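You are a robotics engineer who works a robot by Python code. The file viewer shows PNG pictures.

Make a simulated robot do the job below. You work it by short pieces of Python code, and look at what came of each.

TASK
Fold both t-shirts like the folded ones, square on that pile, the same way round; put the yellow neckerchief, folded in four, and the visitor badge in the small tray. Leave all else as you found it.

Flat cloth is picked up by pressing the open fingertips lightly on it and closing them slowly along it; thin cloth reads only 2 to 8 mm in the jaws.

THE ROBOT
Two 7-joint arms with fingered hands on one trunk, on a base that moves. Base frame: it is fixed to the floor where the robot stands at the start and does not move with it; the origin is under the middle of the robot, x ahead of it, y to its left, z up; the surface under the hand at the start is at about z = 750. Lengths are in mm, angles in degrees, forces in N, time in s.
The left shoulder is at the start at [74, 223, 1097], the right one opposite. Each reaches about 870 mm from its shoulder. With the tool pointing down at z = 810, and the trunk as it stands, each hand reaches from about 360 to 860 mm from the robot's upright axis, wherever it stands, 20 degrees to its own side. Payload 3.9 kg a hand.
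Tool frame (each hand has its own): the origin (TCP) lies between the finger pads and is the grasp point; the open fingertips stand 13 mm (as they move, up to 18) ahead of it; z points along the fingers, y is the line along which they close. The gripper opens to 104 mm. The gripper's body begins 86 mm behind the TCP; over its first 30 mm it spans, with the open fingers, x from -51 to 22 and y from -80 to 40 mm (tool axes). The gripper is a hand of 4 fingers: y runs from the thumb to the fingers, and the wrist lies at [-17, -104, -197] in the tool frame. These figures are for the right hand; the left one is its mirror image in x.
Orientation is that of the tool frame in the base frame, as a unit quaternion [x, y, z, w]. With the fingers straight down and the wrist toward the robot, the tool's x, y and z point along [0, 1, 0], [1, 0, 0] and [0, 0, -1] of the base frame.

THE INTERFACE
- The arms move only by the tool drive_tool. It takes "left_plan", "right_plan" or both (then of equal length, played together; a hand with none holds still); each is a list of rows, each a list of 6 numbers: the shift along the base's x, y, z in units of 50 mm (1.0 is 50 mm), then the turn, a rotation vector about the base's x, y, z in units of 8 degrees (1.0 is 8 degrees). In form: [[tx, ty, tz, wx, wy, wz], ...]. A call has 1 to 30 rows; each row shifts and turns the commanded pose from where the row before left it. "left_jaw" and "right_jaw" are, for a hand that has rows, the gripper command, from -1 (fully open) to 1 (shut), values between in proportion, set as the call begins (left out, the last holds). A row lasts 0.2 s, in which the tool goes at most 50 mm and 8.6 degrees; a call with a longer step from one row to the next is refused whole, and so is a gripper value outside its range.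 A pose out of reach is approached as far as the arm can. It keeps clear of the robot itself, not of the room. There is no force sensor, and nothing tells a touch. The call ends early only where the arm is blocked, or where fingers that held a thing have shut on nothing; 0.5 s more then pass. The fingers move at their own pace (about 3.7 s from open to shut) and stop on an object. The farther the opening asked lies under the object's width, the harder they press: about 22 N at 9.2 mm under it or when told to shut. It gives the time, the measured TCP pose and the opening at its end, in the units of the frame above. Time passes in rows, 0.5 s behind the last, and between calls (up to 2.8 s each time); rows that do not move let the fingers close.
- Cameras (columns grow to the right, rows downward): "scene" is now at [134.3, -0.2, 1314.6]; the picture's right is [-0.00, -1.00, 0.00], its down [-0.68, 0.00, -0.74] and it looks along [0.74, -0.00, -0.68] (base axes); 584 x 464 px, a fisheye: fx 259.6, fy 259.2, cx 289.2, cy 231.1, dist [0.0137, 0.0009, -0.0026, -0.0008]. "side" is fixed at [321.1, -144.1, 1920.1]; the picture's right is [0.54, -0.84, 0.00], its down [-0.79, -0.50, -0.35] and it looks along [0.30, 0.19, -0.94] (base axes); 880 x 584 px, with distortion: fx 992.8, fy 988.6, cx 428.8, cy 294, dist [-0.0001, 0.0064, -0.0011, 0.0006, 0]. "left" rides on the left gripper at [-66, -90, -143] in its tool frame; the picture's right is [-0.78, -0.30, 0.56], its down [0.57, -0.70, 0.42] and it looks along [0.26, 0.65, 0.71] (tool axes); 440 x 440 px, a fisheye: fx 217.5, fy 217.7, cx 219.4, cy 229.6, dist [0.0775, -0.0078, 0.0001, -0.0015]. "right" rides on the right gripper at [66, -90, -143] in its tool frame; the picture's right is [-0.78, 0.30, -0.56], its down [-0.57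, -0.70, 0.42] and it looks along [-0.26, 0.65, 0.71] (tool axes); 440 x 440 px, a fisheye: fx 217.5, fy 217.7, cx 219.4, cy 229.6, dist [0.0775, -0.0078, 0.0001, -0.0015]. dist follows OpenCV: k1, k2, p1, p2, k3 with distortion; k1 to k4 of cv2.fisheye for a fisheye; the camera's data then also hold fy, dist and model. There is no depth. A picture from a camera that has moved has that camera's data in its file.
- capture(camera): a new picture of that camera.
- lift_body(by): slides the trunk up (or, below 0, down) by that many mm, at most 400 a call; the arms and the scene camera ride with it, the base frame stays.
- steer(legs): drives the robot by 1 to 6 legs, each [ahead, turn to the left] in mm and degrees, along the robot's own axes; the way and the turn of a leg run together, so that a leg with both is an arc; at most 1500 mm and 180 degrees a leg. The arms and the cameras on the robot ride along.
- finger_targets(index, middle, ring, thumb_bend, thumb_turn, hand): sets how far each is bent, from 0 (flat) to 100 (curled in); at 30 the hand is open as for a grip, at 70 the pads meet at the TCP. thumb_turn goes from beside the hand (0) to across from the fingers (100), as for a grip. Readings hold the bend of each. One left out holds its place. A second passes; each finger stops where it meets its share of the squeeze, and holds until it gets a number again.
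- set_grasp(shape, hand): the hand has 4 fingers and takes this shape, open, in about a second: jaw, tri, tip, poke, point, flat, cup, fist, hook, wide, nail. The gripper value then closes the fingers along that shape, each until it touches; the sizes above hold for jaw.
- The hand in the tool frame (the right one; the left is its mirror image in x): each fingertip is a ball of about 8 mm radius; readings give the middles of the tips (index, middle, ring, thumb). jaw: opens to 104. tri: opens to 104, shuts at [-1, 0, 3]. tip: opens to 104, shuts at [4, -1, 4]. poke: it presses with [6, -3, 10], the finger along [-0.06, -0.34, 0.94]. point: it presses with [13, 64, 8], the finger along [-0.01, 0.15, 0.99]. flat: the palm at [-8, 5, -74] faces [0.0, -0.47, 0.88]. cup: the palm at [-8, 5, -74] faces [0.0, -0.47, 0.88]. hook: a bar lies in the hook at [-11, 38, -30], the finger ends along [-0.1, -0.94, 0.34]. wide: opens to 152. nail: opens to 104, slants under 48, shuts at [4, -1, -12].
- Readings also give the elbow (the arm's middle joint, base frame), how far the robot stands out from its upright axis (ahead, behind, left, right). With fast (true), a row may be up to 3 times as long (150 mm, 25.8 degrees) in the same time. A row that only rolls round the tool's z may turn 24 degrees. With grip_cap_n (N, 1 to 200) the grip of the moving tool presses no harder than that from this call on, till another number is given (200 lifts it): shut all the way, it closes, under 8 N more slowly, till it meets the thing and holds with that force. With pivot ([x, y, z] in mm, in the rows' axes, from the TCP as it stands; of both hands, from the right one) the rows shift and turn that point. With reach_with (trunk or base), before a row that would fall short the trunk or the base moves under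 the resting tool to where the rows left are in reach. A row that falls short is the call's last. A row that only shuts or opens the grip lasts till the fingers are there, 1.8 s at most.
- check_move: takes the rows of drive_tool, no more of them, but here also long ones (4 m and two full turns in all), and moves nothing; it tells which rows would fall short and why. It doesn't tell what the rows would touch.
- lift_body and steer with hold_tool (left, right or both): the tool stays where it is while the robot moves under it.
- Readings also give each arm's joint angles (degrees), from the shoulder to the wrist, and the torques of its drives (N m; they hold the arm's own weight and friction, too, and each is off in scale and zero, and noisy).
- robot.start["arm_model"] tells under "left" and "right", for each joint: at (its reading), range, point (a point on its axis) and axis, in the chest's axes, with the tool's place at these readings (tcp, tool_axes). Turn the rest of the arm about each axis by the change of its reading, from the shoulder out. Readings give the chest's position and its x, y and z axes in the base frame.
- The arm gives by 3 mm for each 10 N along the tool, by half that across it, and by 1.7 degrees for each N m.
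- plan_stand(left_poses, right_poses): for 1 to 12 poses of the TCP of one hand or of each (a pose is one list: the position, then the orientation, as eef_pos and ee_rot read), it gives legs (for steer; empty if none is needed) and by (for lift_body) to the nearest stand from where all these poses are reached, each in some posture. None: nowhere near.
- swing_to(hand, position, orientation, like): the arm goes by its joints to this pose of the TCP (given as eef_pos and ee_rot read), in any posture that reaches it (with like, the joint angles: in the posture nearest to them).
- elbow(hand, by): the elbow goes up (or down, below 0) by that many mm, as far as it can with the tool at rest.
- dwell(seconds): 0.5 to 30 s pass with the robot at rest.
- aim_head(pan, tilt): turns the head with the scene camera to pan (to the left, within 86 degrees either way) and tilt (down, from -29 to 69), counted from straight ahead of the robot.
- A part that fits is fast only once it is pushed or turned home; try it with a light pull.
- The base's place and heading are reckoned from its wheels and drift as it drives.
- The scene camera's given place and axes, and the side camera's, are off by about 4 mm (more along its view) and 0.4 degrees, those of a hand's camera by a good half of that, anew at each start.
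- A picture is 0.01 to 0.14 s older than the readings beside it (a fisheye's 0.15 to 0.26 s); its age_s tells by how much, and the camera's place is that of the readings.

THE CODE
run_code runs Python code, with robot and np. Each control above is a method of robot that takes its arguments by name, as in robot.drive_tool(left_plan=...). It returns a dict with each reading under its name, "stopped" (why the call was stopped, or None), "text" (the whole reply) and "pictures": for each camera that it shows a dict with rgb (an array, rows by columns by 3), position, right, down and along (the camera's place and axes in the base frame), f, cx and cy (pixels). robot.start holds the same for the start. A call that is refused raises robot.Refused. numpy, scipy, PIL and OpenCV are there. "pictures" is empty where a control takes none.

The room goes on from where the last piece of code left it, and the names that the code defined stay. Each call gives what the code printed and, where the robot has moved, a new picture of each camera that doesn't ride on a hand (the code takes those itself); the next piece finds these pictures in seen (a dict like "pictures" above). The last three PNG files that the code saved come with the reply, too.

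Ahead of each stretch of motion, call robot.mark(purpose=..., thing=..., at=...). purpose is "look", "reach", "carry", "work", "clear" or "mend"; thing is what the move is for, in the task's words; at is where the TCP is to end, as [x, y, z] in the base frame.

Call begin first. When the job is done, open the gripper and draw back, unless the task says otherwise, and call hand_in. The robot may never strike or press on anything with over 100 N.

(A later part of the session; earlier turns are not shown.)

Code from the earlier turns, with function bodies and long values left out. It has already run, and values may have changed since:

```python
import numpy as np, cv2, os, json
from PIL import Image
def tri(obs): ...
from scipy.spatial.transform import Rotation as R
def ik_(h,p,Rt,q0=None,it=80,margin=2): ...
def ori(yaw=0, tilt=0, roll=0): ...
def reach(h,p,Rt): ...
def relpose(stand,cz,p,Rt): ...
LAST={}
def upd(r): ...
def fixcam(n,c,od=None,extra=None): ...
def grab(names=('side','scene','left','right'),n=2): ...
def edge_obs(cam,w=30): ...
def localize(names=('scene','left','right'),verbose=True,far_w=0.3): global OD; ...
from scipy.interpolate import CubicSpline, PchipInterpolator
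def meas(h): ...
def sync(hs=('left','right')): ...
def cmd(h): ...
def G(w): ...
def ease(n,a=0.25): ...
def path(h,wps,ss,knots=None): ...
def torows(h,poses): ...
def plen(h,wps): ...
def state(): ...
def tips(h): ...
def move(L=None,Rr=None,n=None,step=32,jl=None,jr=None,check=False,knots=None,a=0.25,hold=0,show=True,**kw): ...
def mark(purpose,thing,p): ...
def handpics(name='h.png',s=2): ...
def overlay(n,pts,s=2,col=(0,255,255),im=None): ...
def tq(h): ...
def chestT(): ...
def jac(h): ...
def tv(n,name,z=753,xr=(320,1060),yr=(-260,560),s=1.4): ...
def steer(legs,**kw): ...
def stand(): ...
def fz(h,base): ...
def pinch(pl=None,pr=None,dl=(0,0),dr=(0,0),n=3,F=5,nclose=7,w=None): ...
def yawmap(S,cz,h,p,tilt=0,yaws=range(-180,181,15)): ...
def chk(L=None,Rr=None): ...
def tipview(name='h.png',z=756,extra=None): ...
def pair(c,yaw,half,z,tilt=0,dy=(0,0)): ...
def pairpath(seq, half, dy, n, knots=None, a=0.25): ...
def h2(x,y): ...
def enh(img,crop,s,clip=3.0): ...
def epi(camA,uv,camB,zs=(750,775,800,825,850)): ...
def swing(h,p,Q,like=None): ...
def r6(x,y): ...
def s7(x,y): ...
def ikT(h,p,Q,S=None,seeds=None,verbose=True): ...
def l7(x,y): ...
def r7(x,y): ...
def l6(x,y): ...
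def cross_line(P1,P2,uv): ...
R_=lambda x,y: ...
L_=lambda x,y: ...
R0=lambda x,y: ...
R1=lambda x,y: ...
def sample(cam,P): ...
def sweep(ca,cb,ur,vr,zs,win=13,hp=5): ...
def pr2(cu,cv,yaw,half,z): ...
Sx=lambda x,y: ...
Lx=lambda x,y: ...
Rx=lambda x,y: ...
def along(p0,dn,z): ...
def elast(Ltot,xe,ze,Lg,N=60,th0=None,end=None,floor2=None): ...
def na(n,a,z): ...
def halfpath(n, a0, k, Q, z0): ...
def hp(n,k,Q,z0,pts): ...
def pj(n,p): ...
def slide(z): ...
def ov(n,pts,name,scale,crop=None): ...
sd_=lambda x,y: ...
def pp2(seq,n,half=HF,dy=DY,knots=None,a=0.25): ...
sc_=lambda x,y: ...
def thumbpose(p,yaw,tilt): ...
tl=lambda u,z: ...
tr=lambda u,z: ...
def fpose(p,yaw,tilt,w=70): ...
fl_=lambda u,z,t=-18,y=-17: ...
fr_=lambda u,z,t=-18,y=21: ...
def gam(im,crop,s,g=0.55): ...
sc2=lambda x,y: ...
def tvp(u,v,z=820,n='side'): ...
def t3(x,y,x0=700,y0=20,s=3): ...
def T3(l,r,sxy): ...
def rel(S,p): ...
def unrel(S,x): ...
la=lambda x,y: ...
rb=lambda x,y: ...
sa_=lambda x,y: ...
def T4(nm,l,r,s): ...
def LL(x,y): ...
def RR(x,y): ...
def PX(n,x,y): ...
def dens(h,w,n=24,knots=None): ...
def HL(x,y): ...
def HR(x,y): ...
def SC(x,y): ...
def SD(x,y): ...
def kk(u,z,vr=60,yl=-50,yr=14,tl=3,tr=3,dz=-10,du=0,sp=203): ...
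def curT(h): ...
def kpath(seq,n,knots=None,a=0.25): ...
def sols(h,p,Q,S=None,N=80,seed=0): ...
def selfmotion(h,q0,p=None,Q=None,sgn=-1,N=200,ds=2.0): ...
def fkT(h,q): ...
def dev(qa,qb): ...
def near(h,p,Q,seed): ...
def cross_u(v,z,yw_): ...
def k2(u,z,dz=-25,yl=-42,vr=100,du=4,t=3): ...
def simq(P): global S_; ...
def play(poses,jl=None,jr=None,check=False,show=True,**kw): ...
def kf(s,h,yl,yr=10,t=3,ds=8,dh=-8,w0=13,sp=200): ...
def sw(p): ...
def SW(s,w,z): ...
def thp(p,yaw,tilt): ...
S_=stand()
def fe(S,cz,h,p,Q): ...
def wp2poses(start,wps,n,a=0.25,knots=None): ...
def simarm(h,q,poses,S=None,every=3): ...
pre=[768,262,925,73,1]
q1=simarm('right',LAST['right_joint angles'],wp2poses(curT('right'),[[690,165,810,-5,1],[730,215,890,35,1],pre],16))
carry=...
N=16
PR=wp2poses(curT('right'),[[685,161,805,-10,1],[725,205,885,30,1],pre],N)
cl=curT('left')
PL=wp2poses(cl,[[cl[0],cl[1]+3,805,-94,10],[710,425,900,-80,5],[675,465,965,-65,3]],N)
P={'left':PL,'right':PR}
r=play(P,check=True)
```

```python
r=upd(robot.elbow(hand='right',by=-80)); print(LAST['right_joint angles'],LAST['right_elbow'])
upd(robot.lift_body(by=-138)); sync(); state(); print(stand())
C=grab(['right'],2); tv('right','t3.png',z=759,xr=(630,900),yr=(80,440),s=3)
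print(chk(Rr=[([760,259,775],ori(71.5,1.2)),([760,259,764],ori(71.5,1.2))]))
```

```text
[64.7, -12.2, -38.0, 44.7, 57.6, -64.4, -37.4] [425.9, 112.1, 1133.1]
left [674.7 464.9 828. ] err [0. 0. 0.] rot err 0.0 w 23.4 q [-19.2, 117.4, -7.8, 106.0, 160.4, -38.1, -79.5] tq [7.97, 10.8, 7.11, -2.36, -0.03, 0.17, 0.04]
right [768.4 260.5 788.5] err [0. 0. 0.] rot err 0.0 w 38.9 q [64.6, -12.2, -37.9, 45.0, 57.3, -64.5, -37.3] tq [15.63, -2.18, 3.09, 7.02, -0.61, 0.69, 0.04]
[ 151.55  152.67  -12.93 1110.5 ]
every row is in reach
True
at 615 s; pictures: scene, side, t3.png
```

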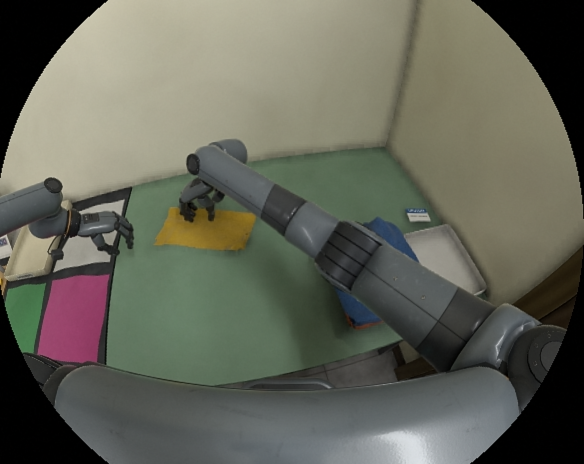

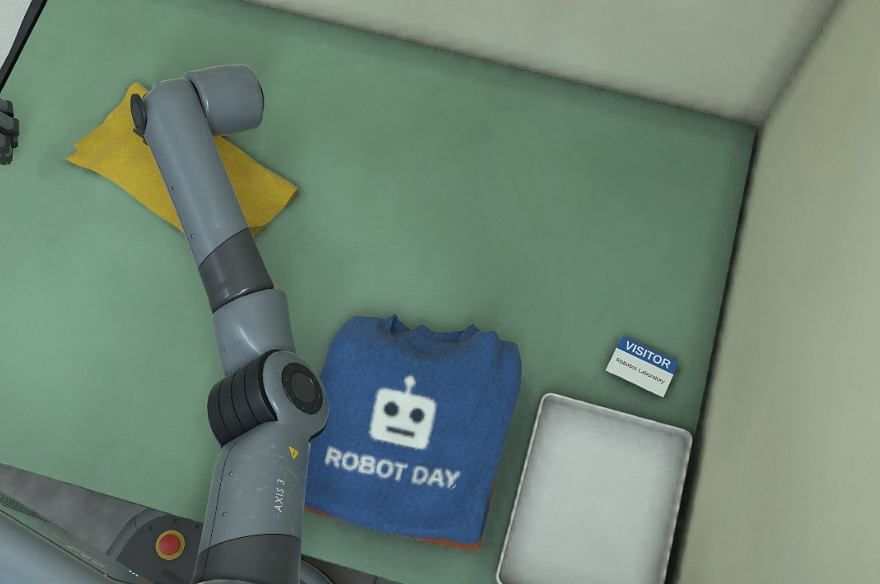

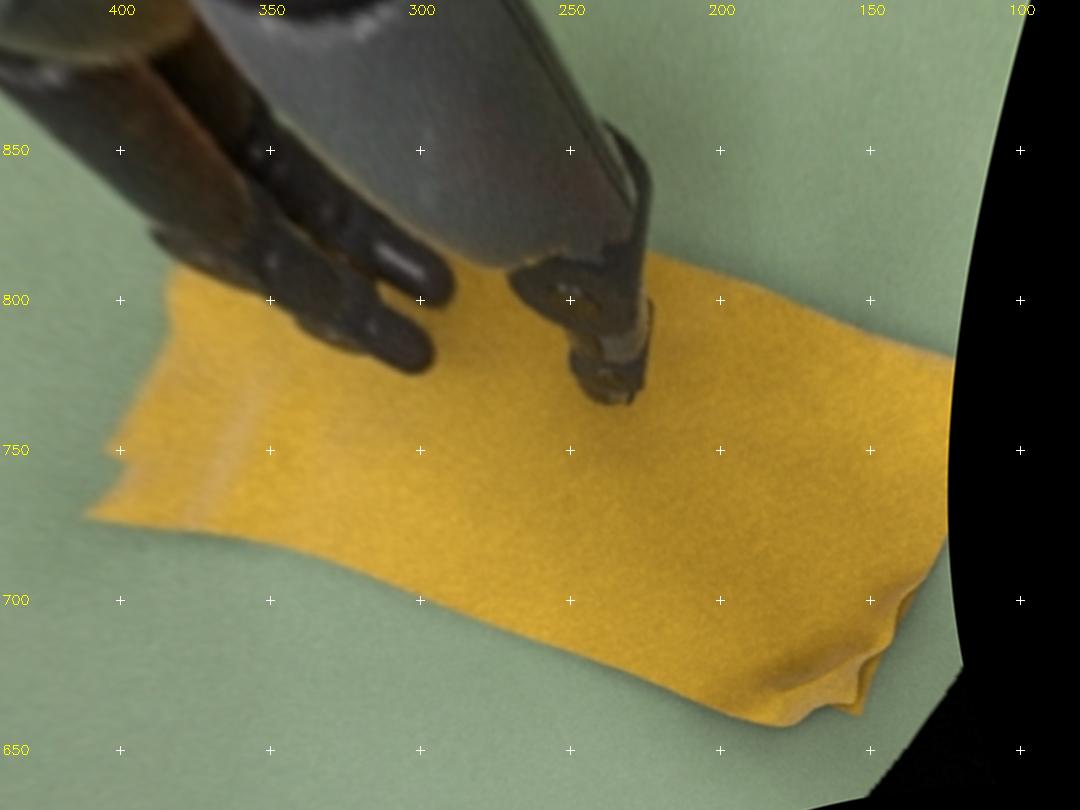

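```python
move(Rr=[([758,258.5,780],ori(71.5,1.2)),([756.5,258,764],ori(71.5,1.2))],n=6,jr=G(66),hold=0)
print(tips('right'),np.array(LAST['right_fingertips']))
C=grab(['right','left'],1); handpics('h.png')
```

```text
left [674.1 464.4 827.1] err [-0.6 -0.5 -0.9] rot err 0.0 w 23.4 q [-19.3, 117.2, -7.7, 106.0, 160.2, -38.0, -79.4] tq [7.85, 10.72, 6.76, -2.35, -0.01, 0.15, 0.0]
right [756.8 258.9 766.2] err [0.3 0.9 2.2] rot err 0.3 w 67.0 q [62.8, -6.1, -50.4, 51.8, 64.3, -58.8, -30.8] tq [13.37, -0.95, 3.44, 4.46, -0.69, 0.26, 0.01]
[[760.12 299.6  762.68]
 [779.58 294.09 763.07]
 [801.13 286.05 765.84]
 [743.99 219.51 761.95]] [[  9.7  39.6   4.2]
 [-10.5  40.5   3.9]
 [-33.5  39.7   1.2]
 [ -0.2 -41.5   3.5]]
at 617 s; pictures: scene, side, h.png
```

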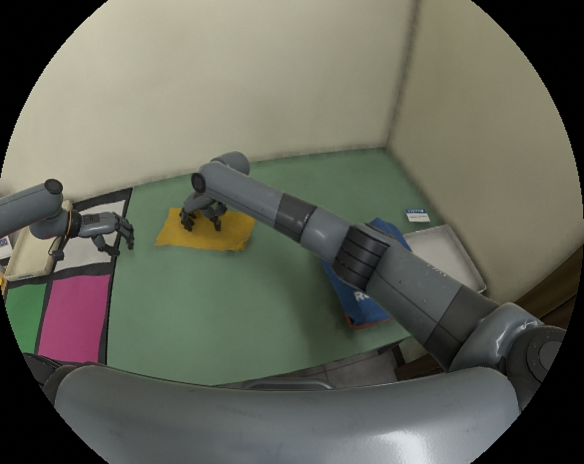

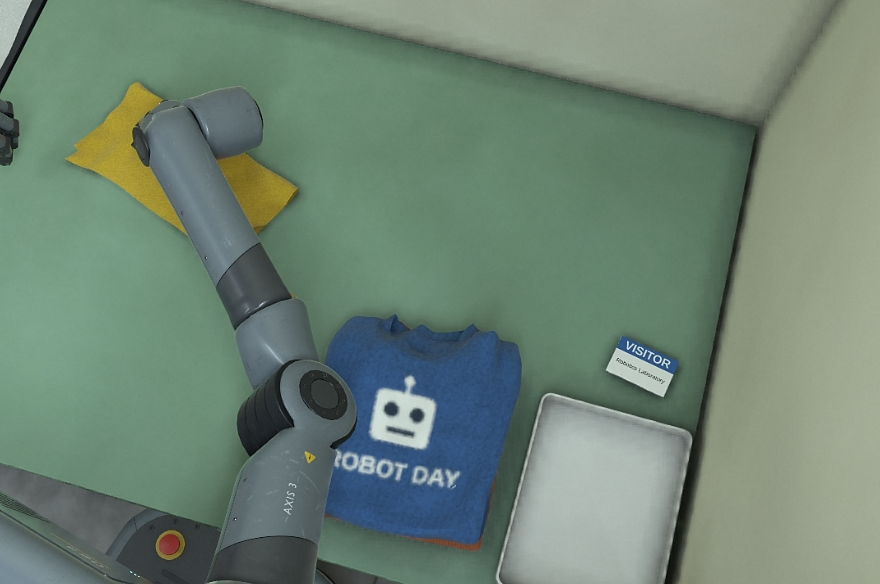

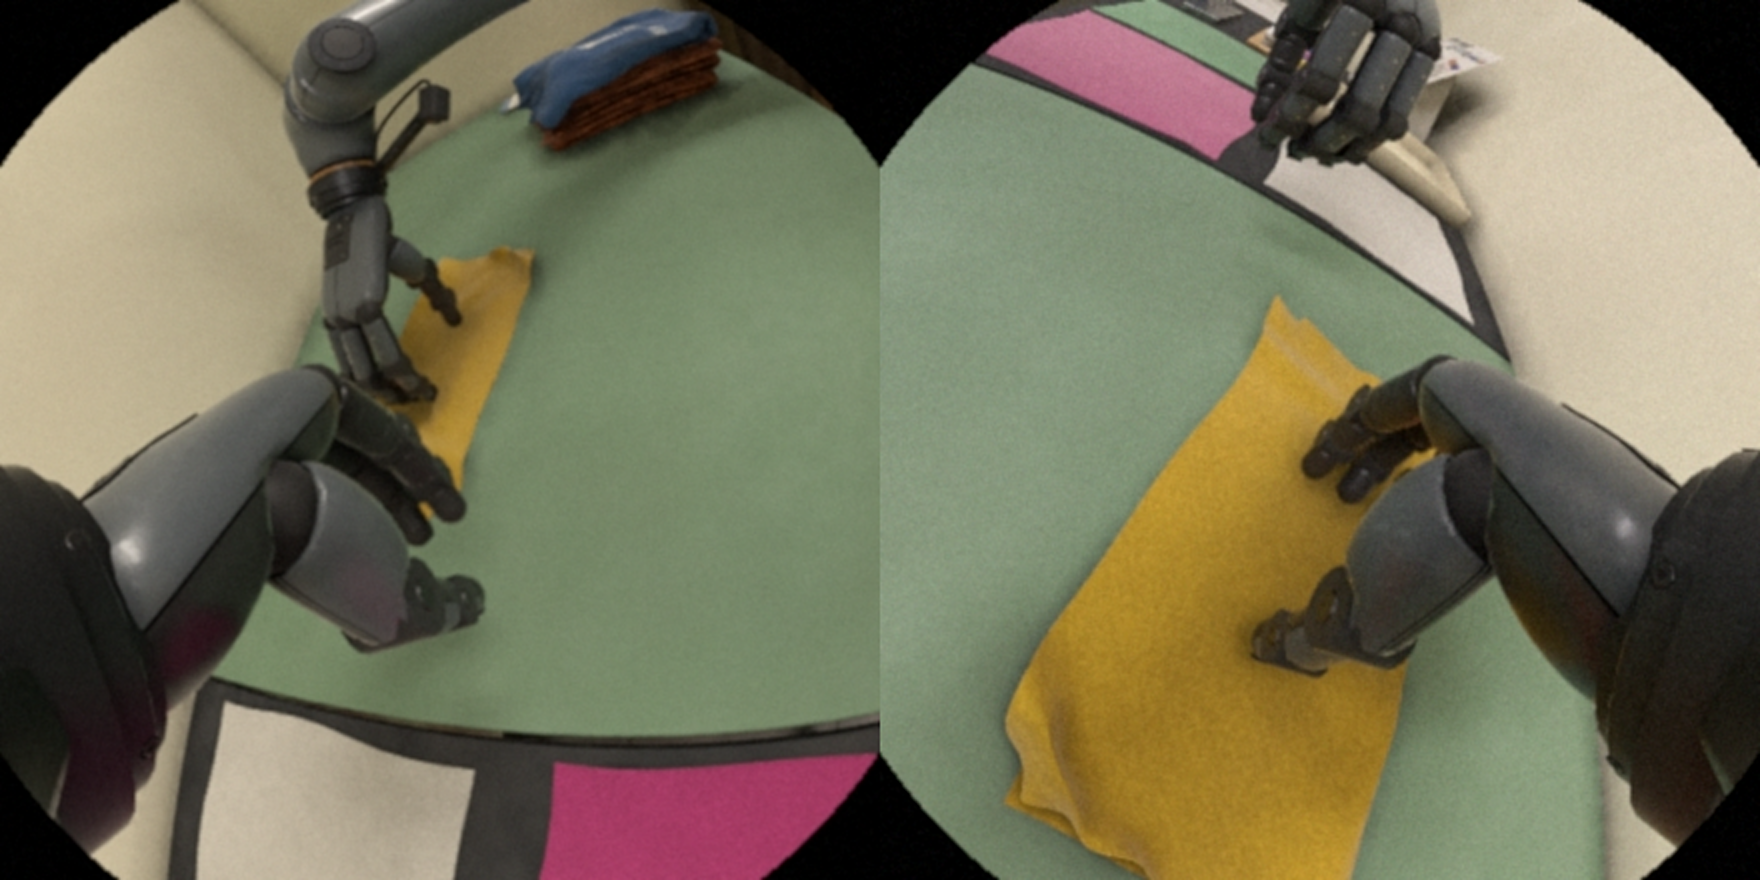

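```python
mark('work','yellow neckerchief',[756.5,258,763])
move(Rr=[([756.5,258,762.5],ori(71.5,1.0))],n=1,jr=G(20),hold=7)
print(tips('right'))
C=grab(['right','left','scene'],1); handpics('h.png'); Image.fromarray(gam(C['scene']['rgb'],(145,160,275,265),8,0.7)).save('c.png')
```

```text
left [674.6 463.6 827.8] err [-0.1 -1.3 -0.2] rot err 0.1 w 23.4 q [-19.4, 117.1, -7.4, 106.1, 159.8, -37.9, -79.0] tq [7.73, 10.68, 7.07, -2.26, -0.03, 0.15, 0.04]
right [757.  259.7 765.3] err [0.5 1.7 2.8] rot err 0.5 w 9.0 q [63.2, -5.5, -51.8, 51.9, 65.8, -57.7, -30.8] tq [12.73, -0.62, 2.92, 4.14, -0.78, -0.3, -0.01]
[[751.54 267.15 762.4 ]
 [769.68 264.37 763.54]
 [786.42 254.17 764.4 ]
 [753.1  248.68 763.92]]
at 619 s; pictures: scene, side, h.png, c.png
```

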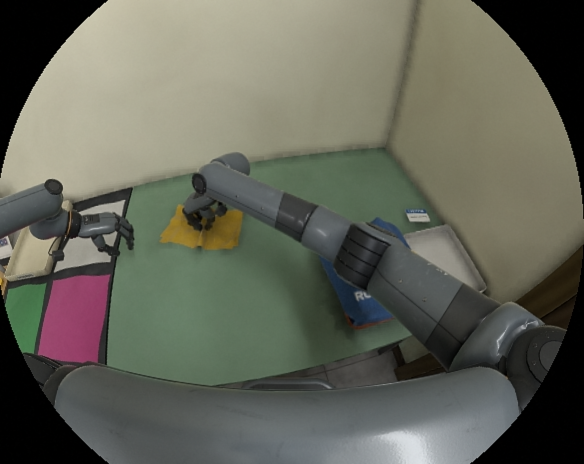

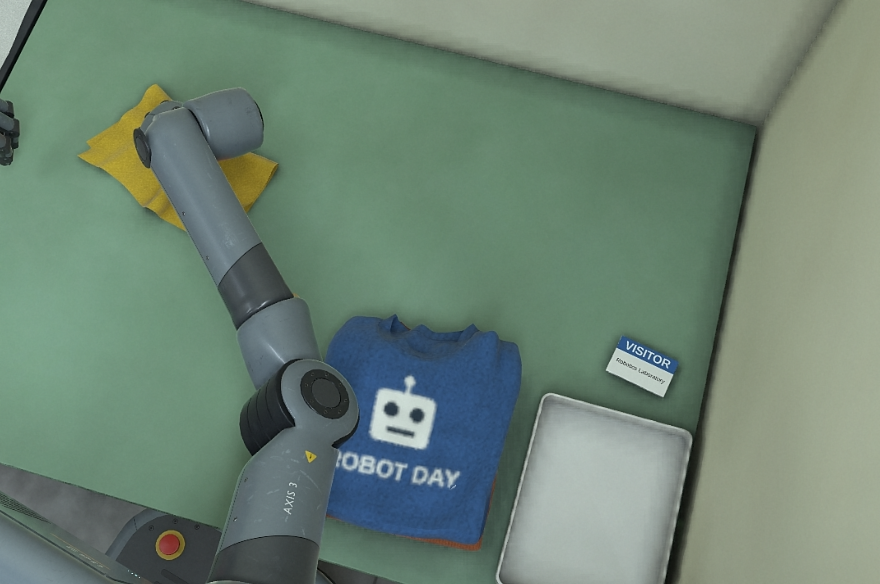

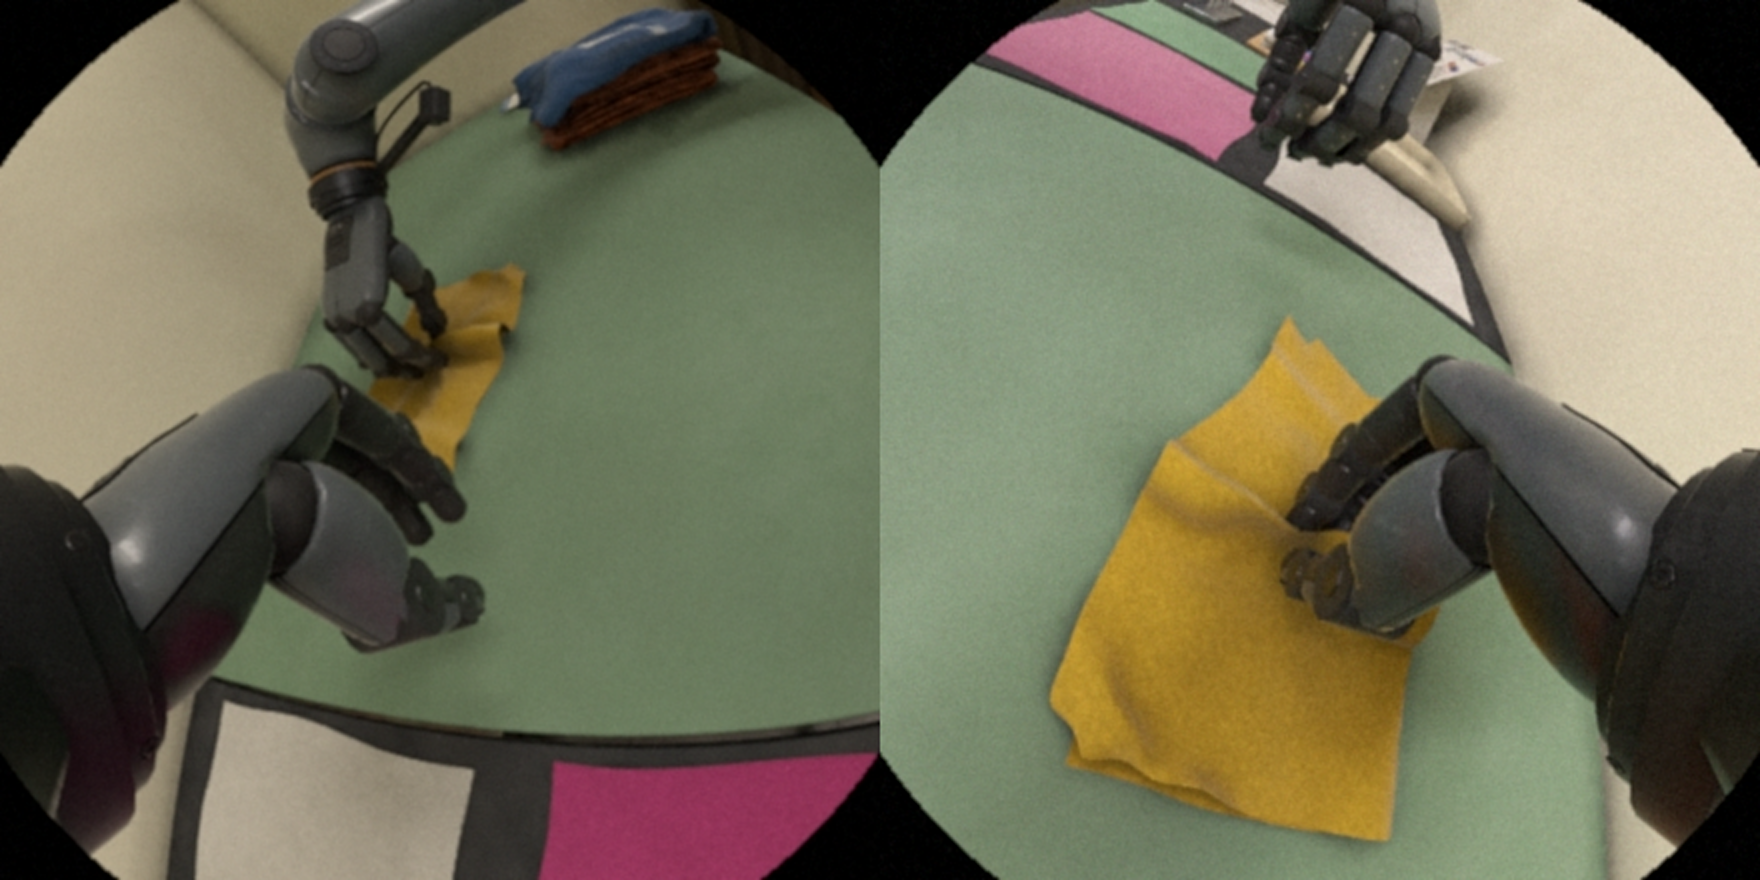

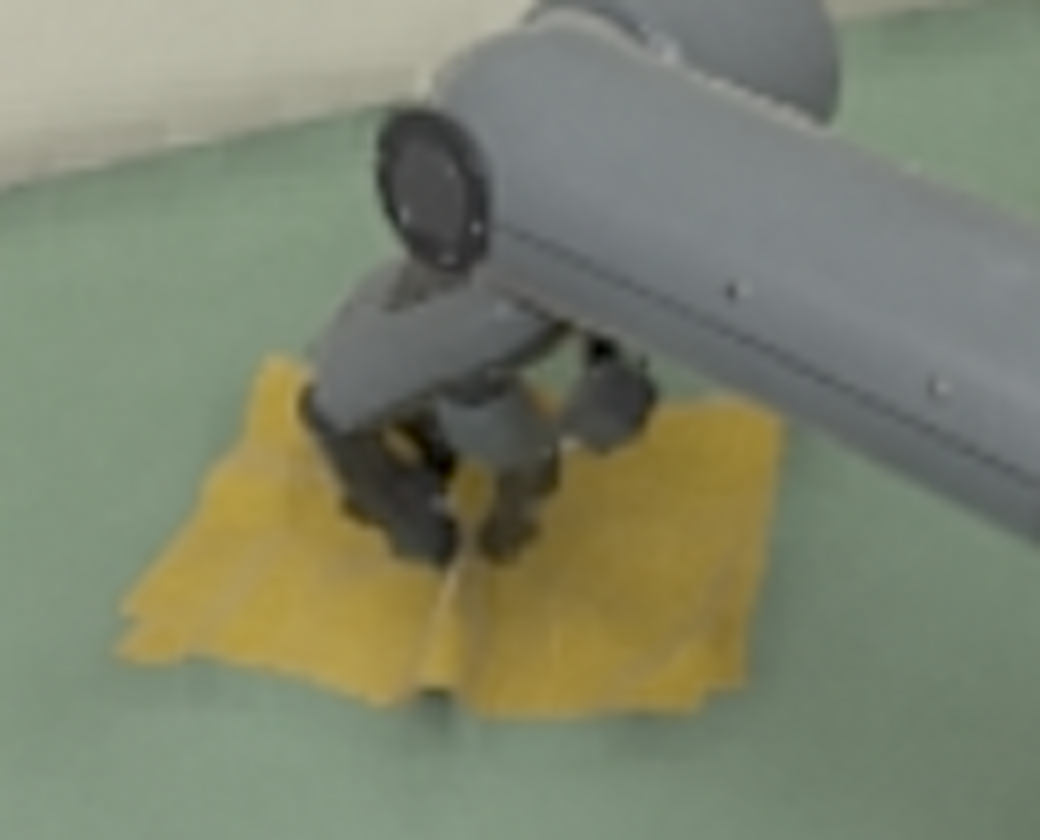

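```python
move(Rr=[([756.5,258,762.5],ori(71.5,1.0))],n=1,jr=1,hold=4,show=False)
mark('carry','yellow neckerchief',[756,257,950])
move(Rr=[([756,257,815],ori(71.5,1.0))],n=6)
C=grab(['right','left','scene'],1); handpics('h.png'); Image.fromarray(gam(C['scene']['rgb'],(145,160,275,265),8,0.7)).save('c.png')
```

```text
left [674.8 464.6 827.3] err [ 0.1 -0.2 -0.7] rot err 0.1 w 23.4 q [-19.0, 117.5, -8.0, 106.0, 160.6, -38.1, -79.6] tq [8.26, 11.09, 6.86, -2.61, 0.06, 0.05, 0.04]
right [756.6 257.3 814. ] err [ 0.6  0.3 -1. ] rot err 0.3 w 0.0 q [66.8, -0.5, -53.4, 59.8, 69.0, -60.9, -24.6] tq [16.74, -0.34, 6.26, 5.94, -0.77, 0.69, 0.06]
at 622 s; pictures: scene, side, h.png, c.png
```

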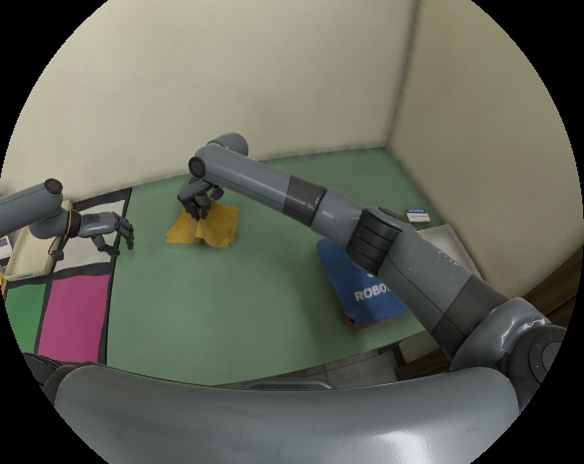

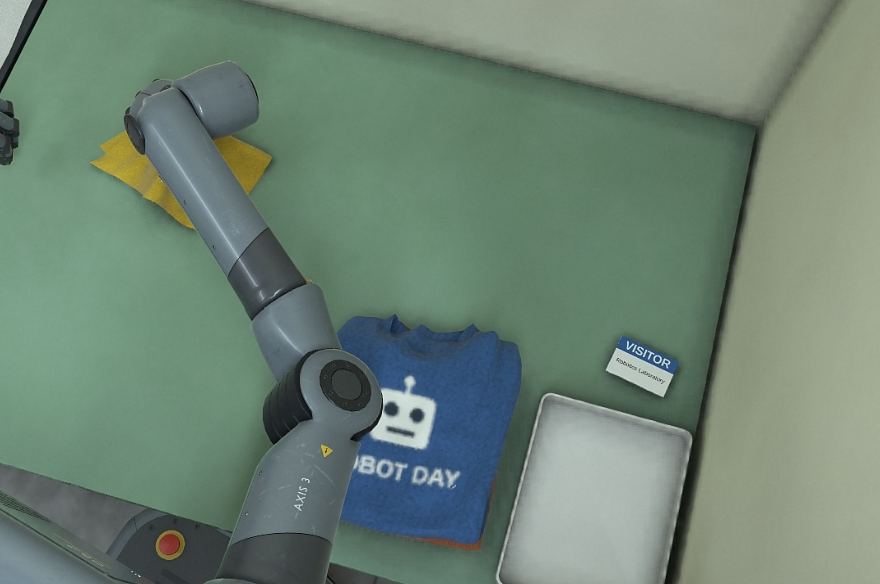

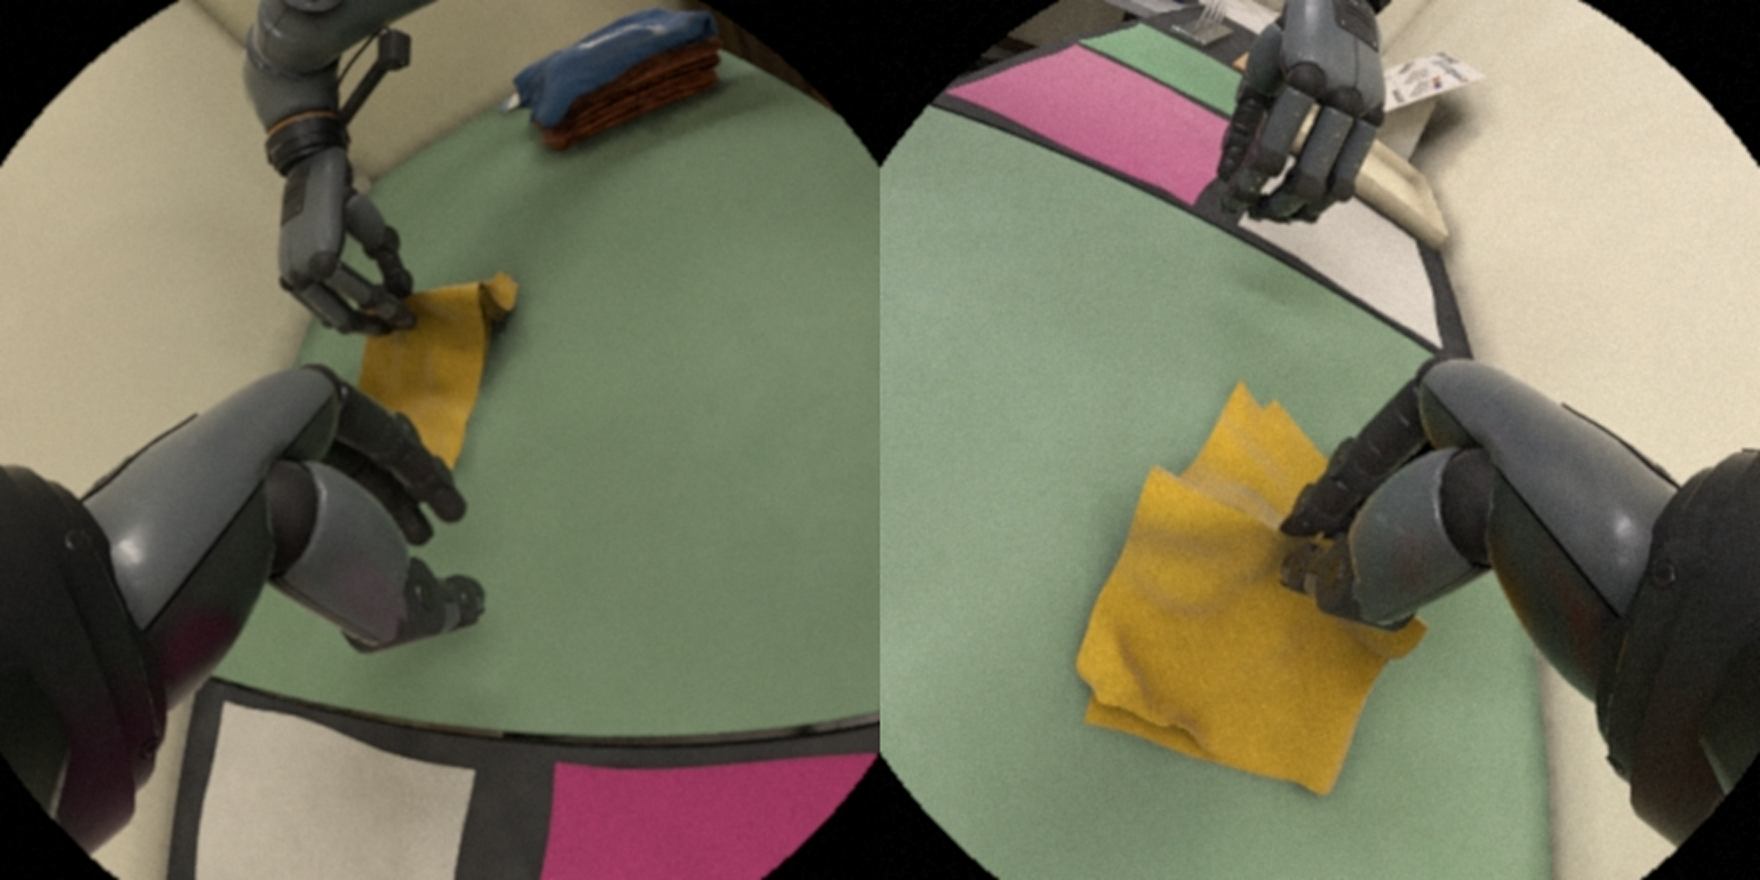

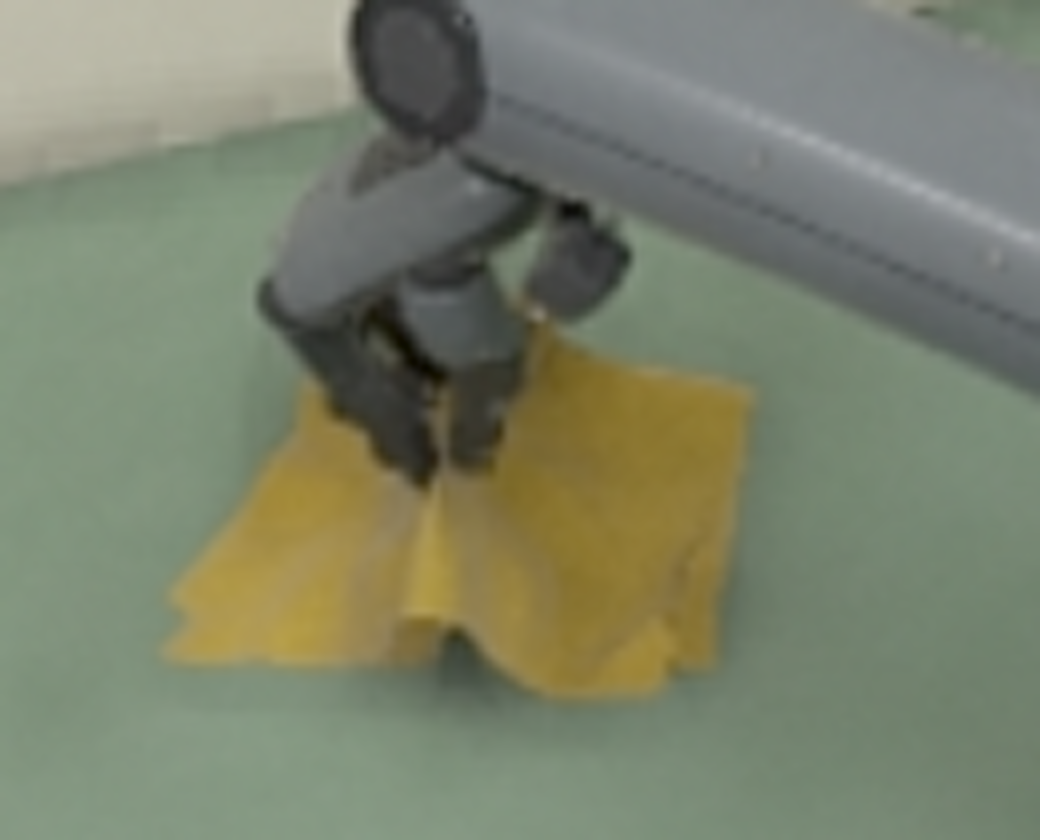

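```python
upd(robot.lift_body(by=138)); sync(); state()
C=grab(['right','left','scene'],2); handpics('h.png'); Image.fromarray(gam(C['scene']['rgb'],(145,160,275,275),8,0.7)).save('c.png')
```

```text
left [674.9 465.1 964.1] err [0. 0. 0.] rot err 0.0 w 23.4 q [-19.8, 117.3, -7.3, 105.9, 160.5, -38.0, -79.7] tq [8.65, 11.49, 6.75, -2.78, 0.14, -0.05, 0.01]
right [757.  258.  951.3] err [0. 0. 0.] rot err 0.0 w 0.0 q [66.8, -0.6, -53.6, 59.7, 69.1, -60.7, -24.7] tq [17.12, -0.16, 6.22, 6.08, -0.72, 0.58, 0.11]
at 625 s; pictures: scene, side, h.png, c.png
```

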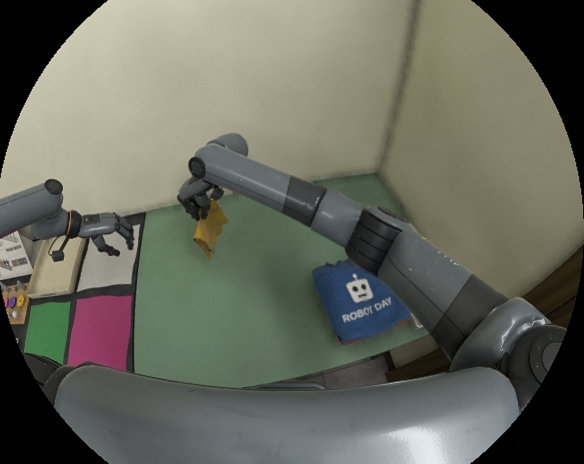

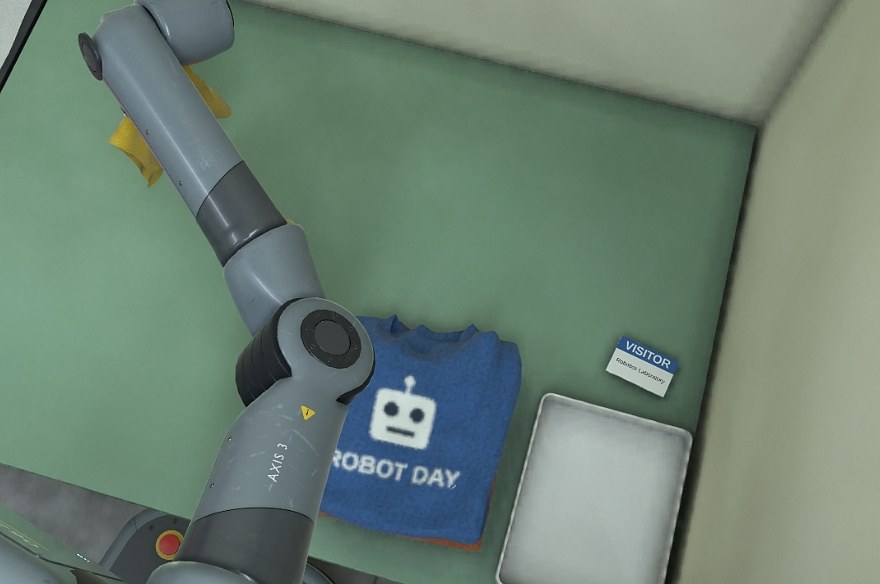

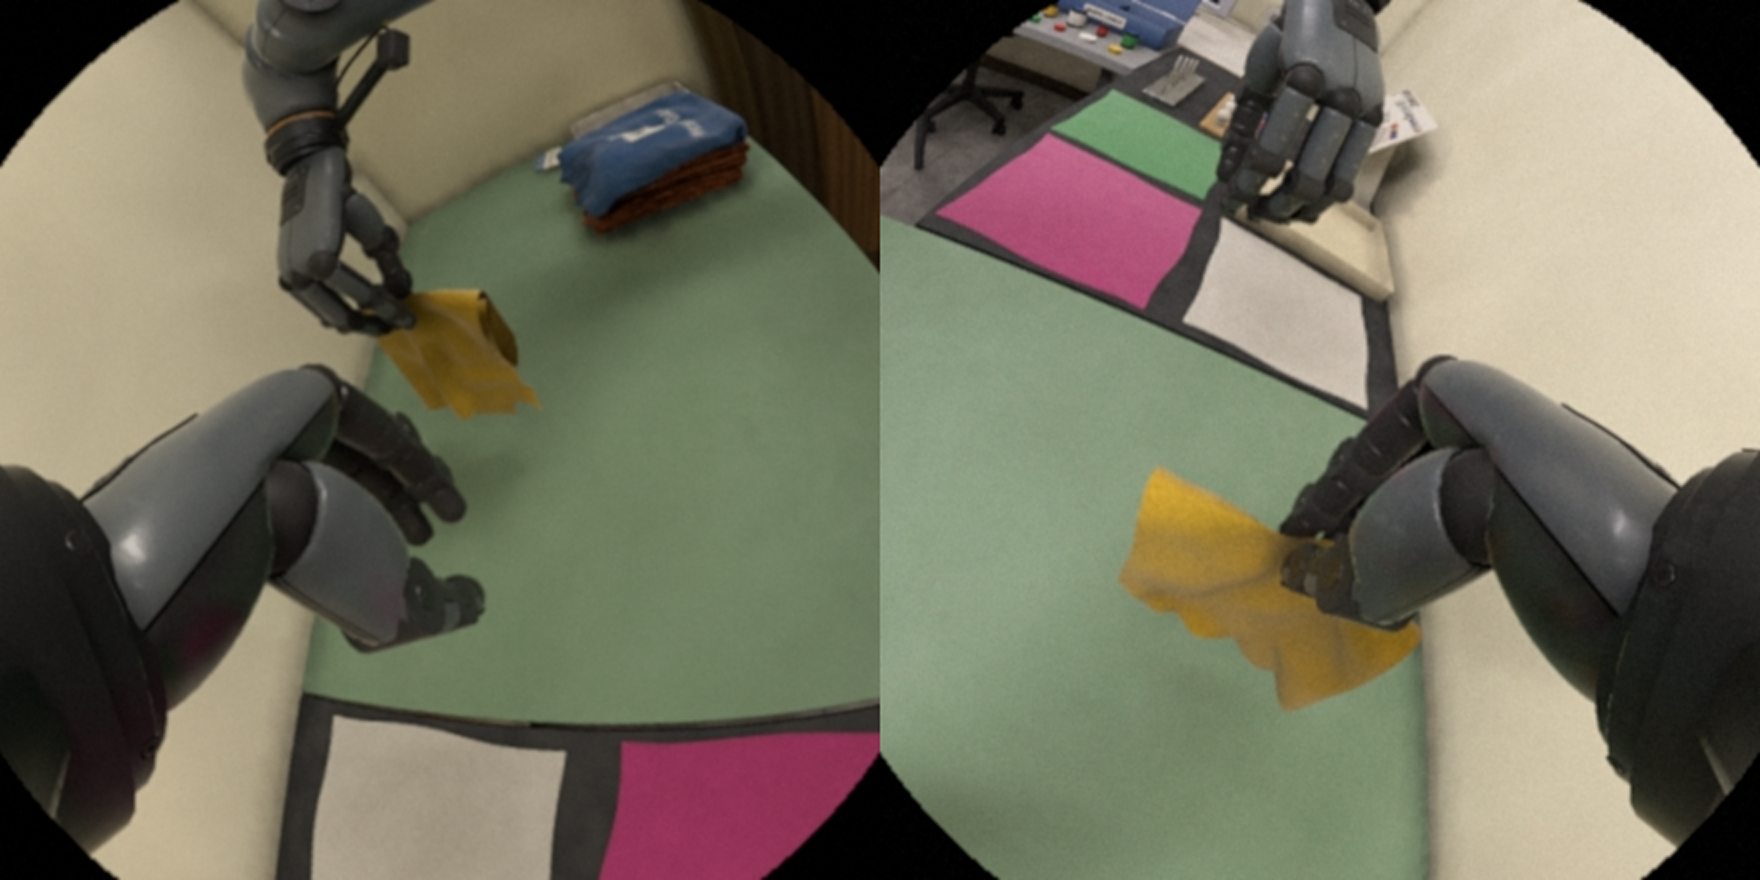

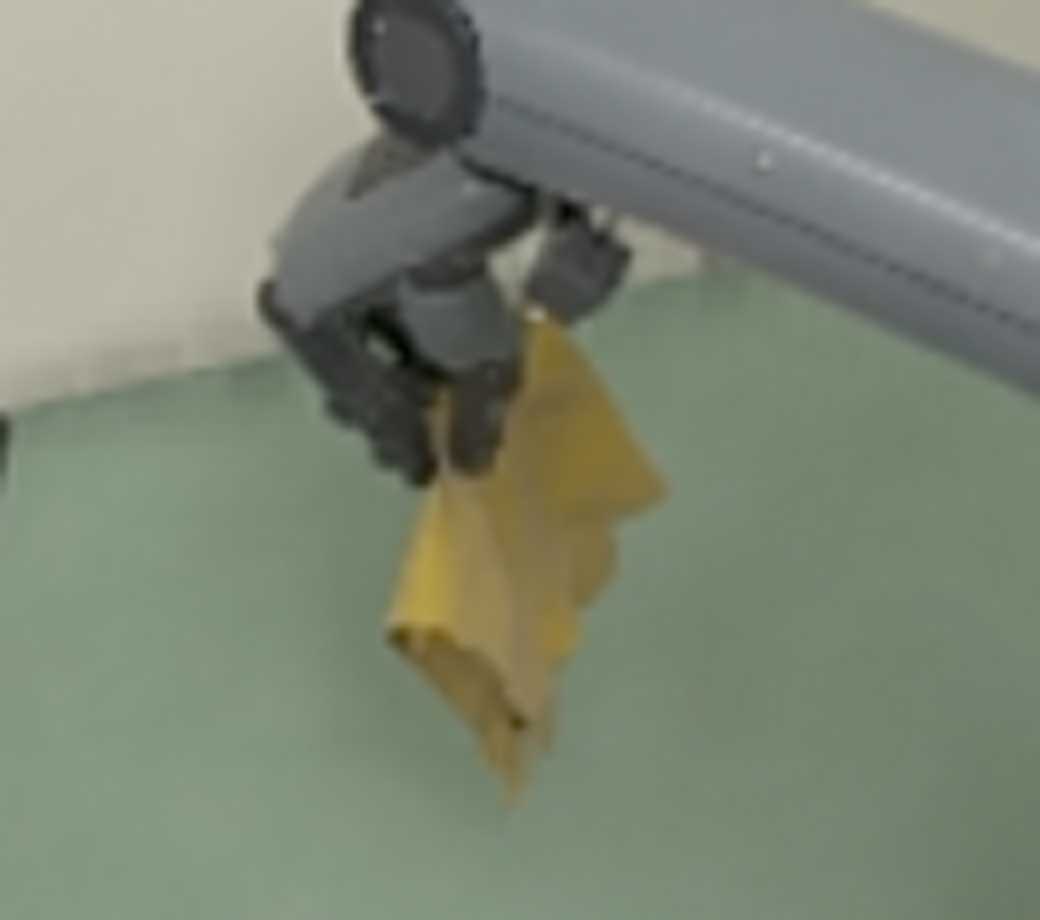

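```python
C=grab(['right','left','scene','side'],6)
Image.fromarray(np.hstack([gam(C['left']['rgb'],(180,130,280,220),8,0.7),gam(C['right']['rgb'],(110,220,290,370),4.8,0.7)])).save('h.png')
Image.fromarray(np.hstack([gam(C['scene']['rgb'],(180,190,240,270),10,0.7),gam(C['side']['rgb'],(95,50,255,210),5,0.7)])).save('c.png')
```

```text
at 625 s; pictures: h.png, c.png
```

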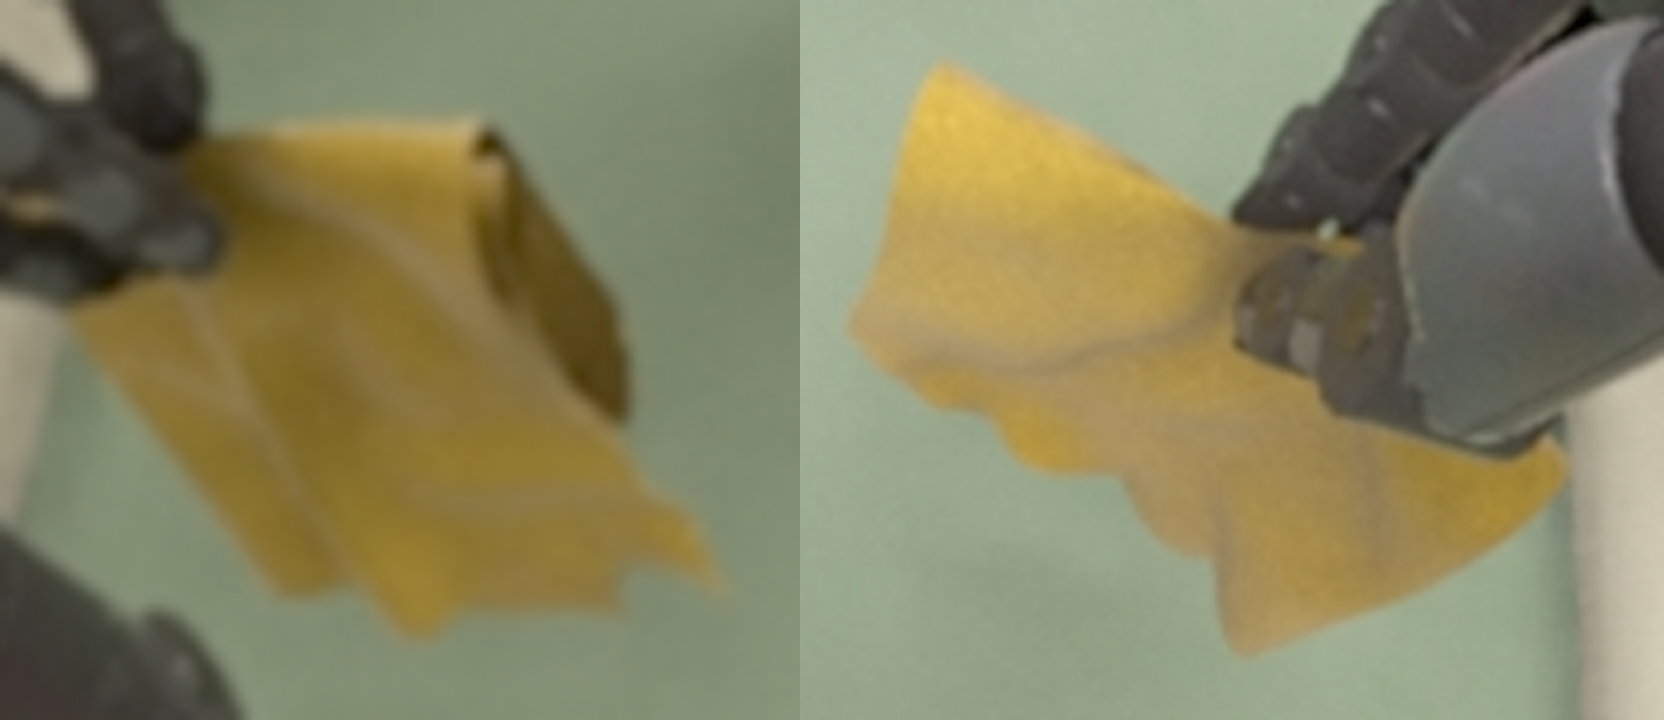

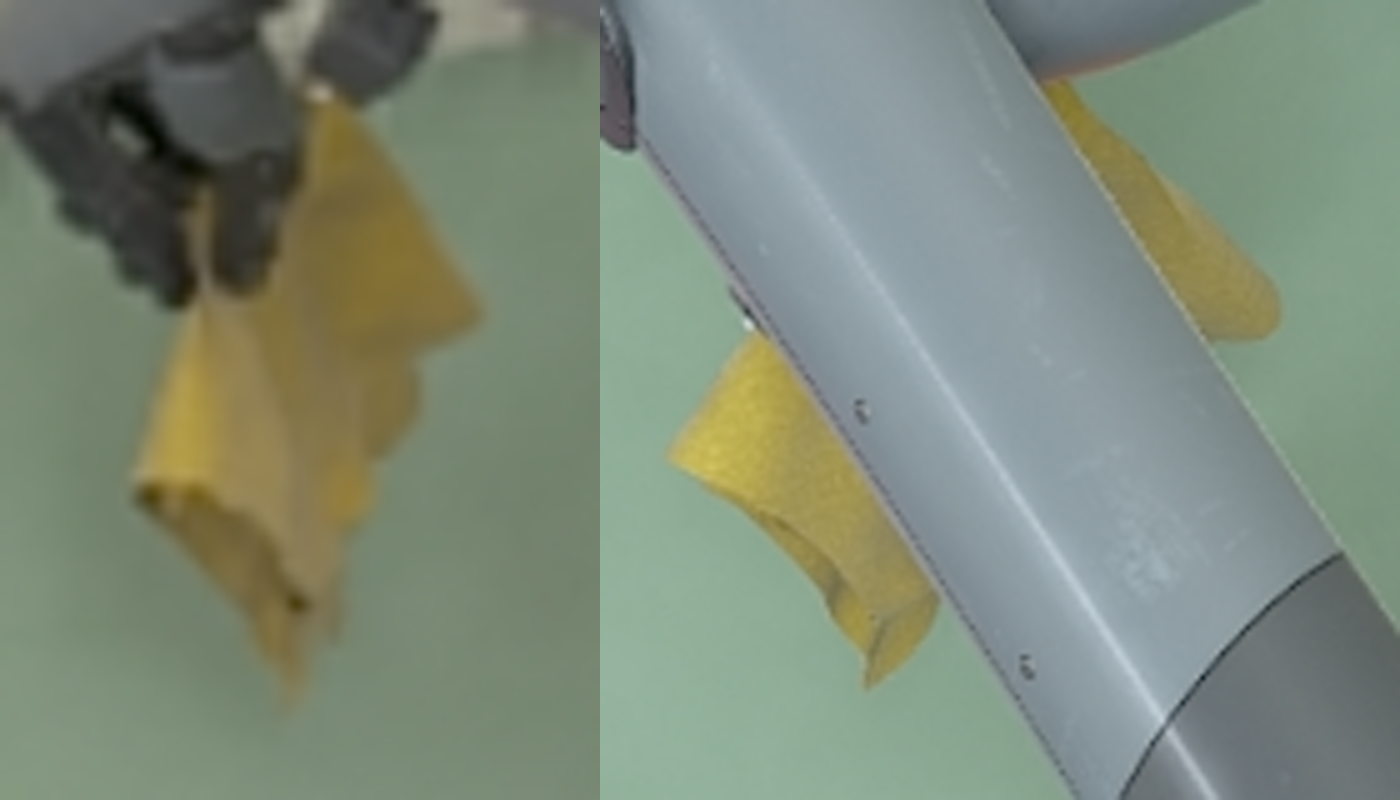

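```python
Lf=lambda x,y:(C['left'],180+x/8-.44,130+y/8-.44); Rf=lambda x,y:(C['right'],110+(x-800)/4.8-.4,220+y/4.8-.4)
Sc=lambda x,y:(C['scene'],180+x/10-.45,190+y/10-.45); Sd=lambda x,y:(C['side'],95+(x-600)/5-.4,50+y/5-.4)
pT,QT=meas('right')
for nm,o in {'finger open corner':[Lf(728,597),Sc(292,712),Sd(868,688)],'crease open end':[Lf(485,122),Sc(140,485),Sd(668,457),Rf(945,63)],'thumb far corner':[Rf(1245,655),Sc(487,315),Sd(1278,320),Lf(285,595)],
  'thumb open':[Rf(850,322),Sc(305,605),Lf(628,410)],'crease far end':[Rf(1560,455),Sc(322,98),Lf(68,315)],'finger far corner?':[Lf(415,638),Sc(410,420)],'finger lower corner':[Lf(620,608),Sc(335,640)]}.items():
    p,e=tri(o); print(nm,p.round(),'tool',(QT.T@(p-pT)).round(),e)
```

```text
finger open corner [703. 270. 808.] tool [ 56.  -9. 143.] [3.3 0.4 2.9]
crease open end [687. 271. 949.] tool [71. -9.  2.] [5.9 4.5 4.  4.3]
thumb far corner [843. 202. 798.] tool [-99. -29. 153.] [12.1  8.3 11.   7.5]
thumb open [700. 253. 858.] tool [ 52. -25.  92.] [2.  2.9 1.6]
crease far end [821. 227. 934.] tool [-70. -10.  17.] [10.6  4.  13.7]
finger far corner? [811. 229. 788.] tool [-60. -14. 164.] [8.6 8.6]
finger lower corner [732. 257. 799.] tool [ 24. -12. 152.] [0.3 0.3]
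at 625 s; pictures: none, as the robot has not moved
```

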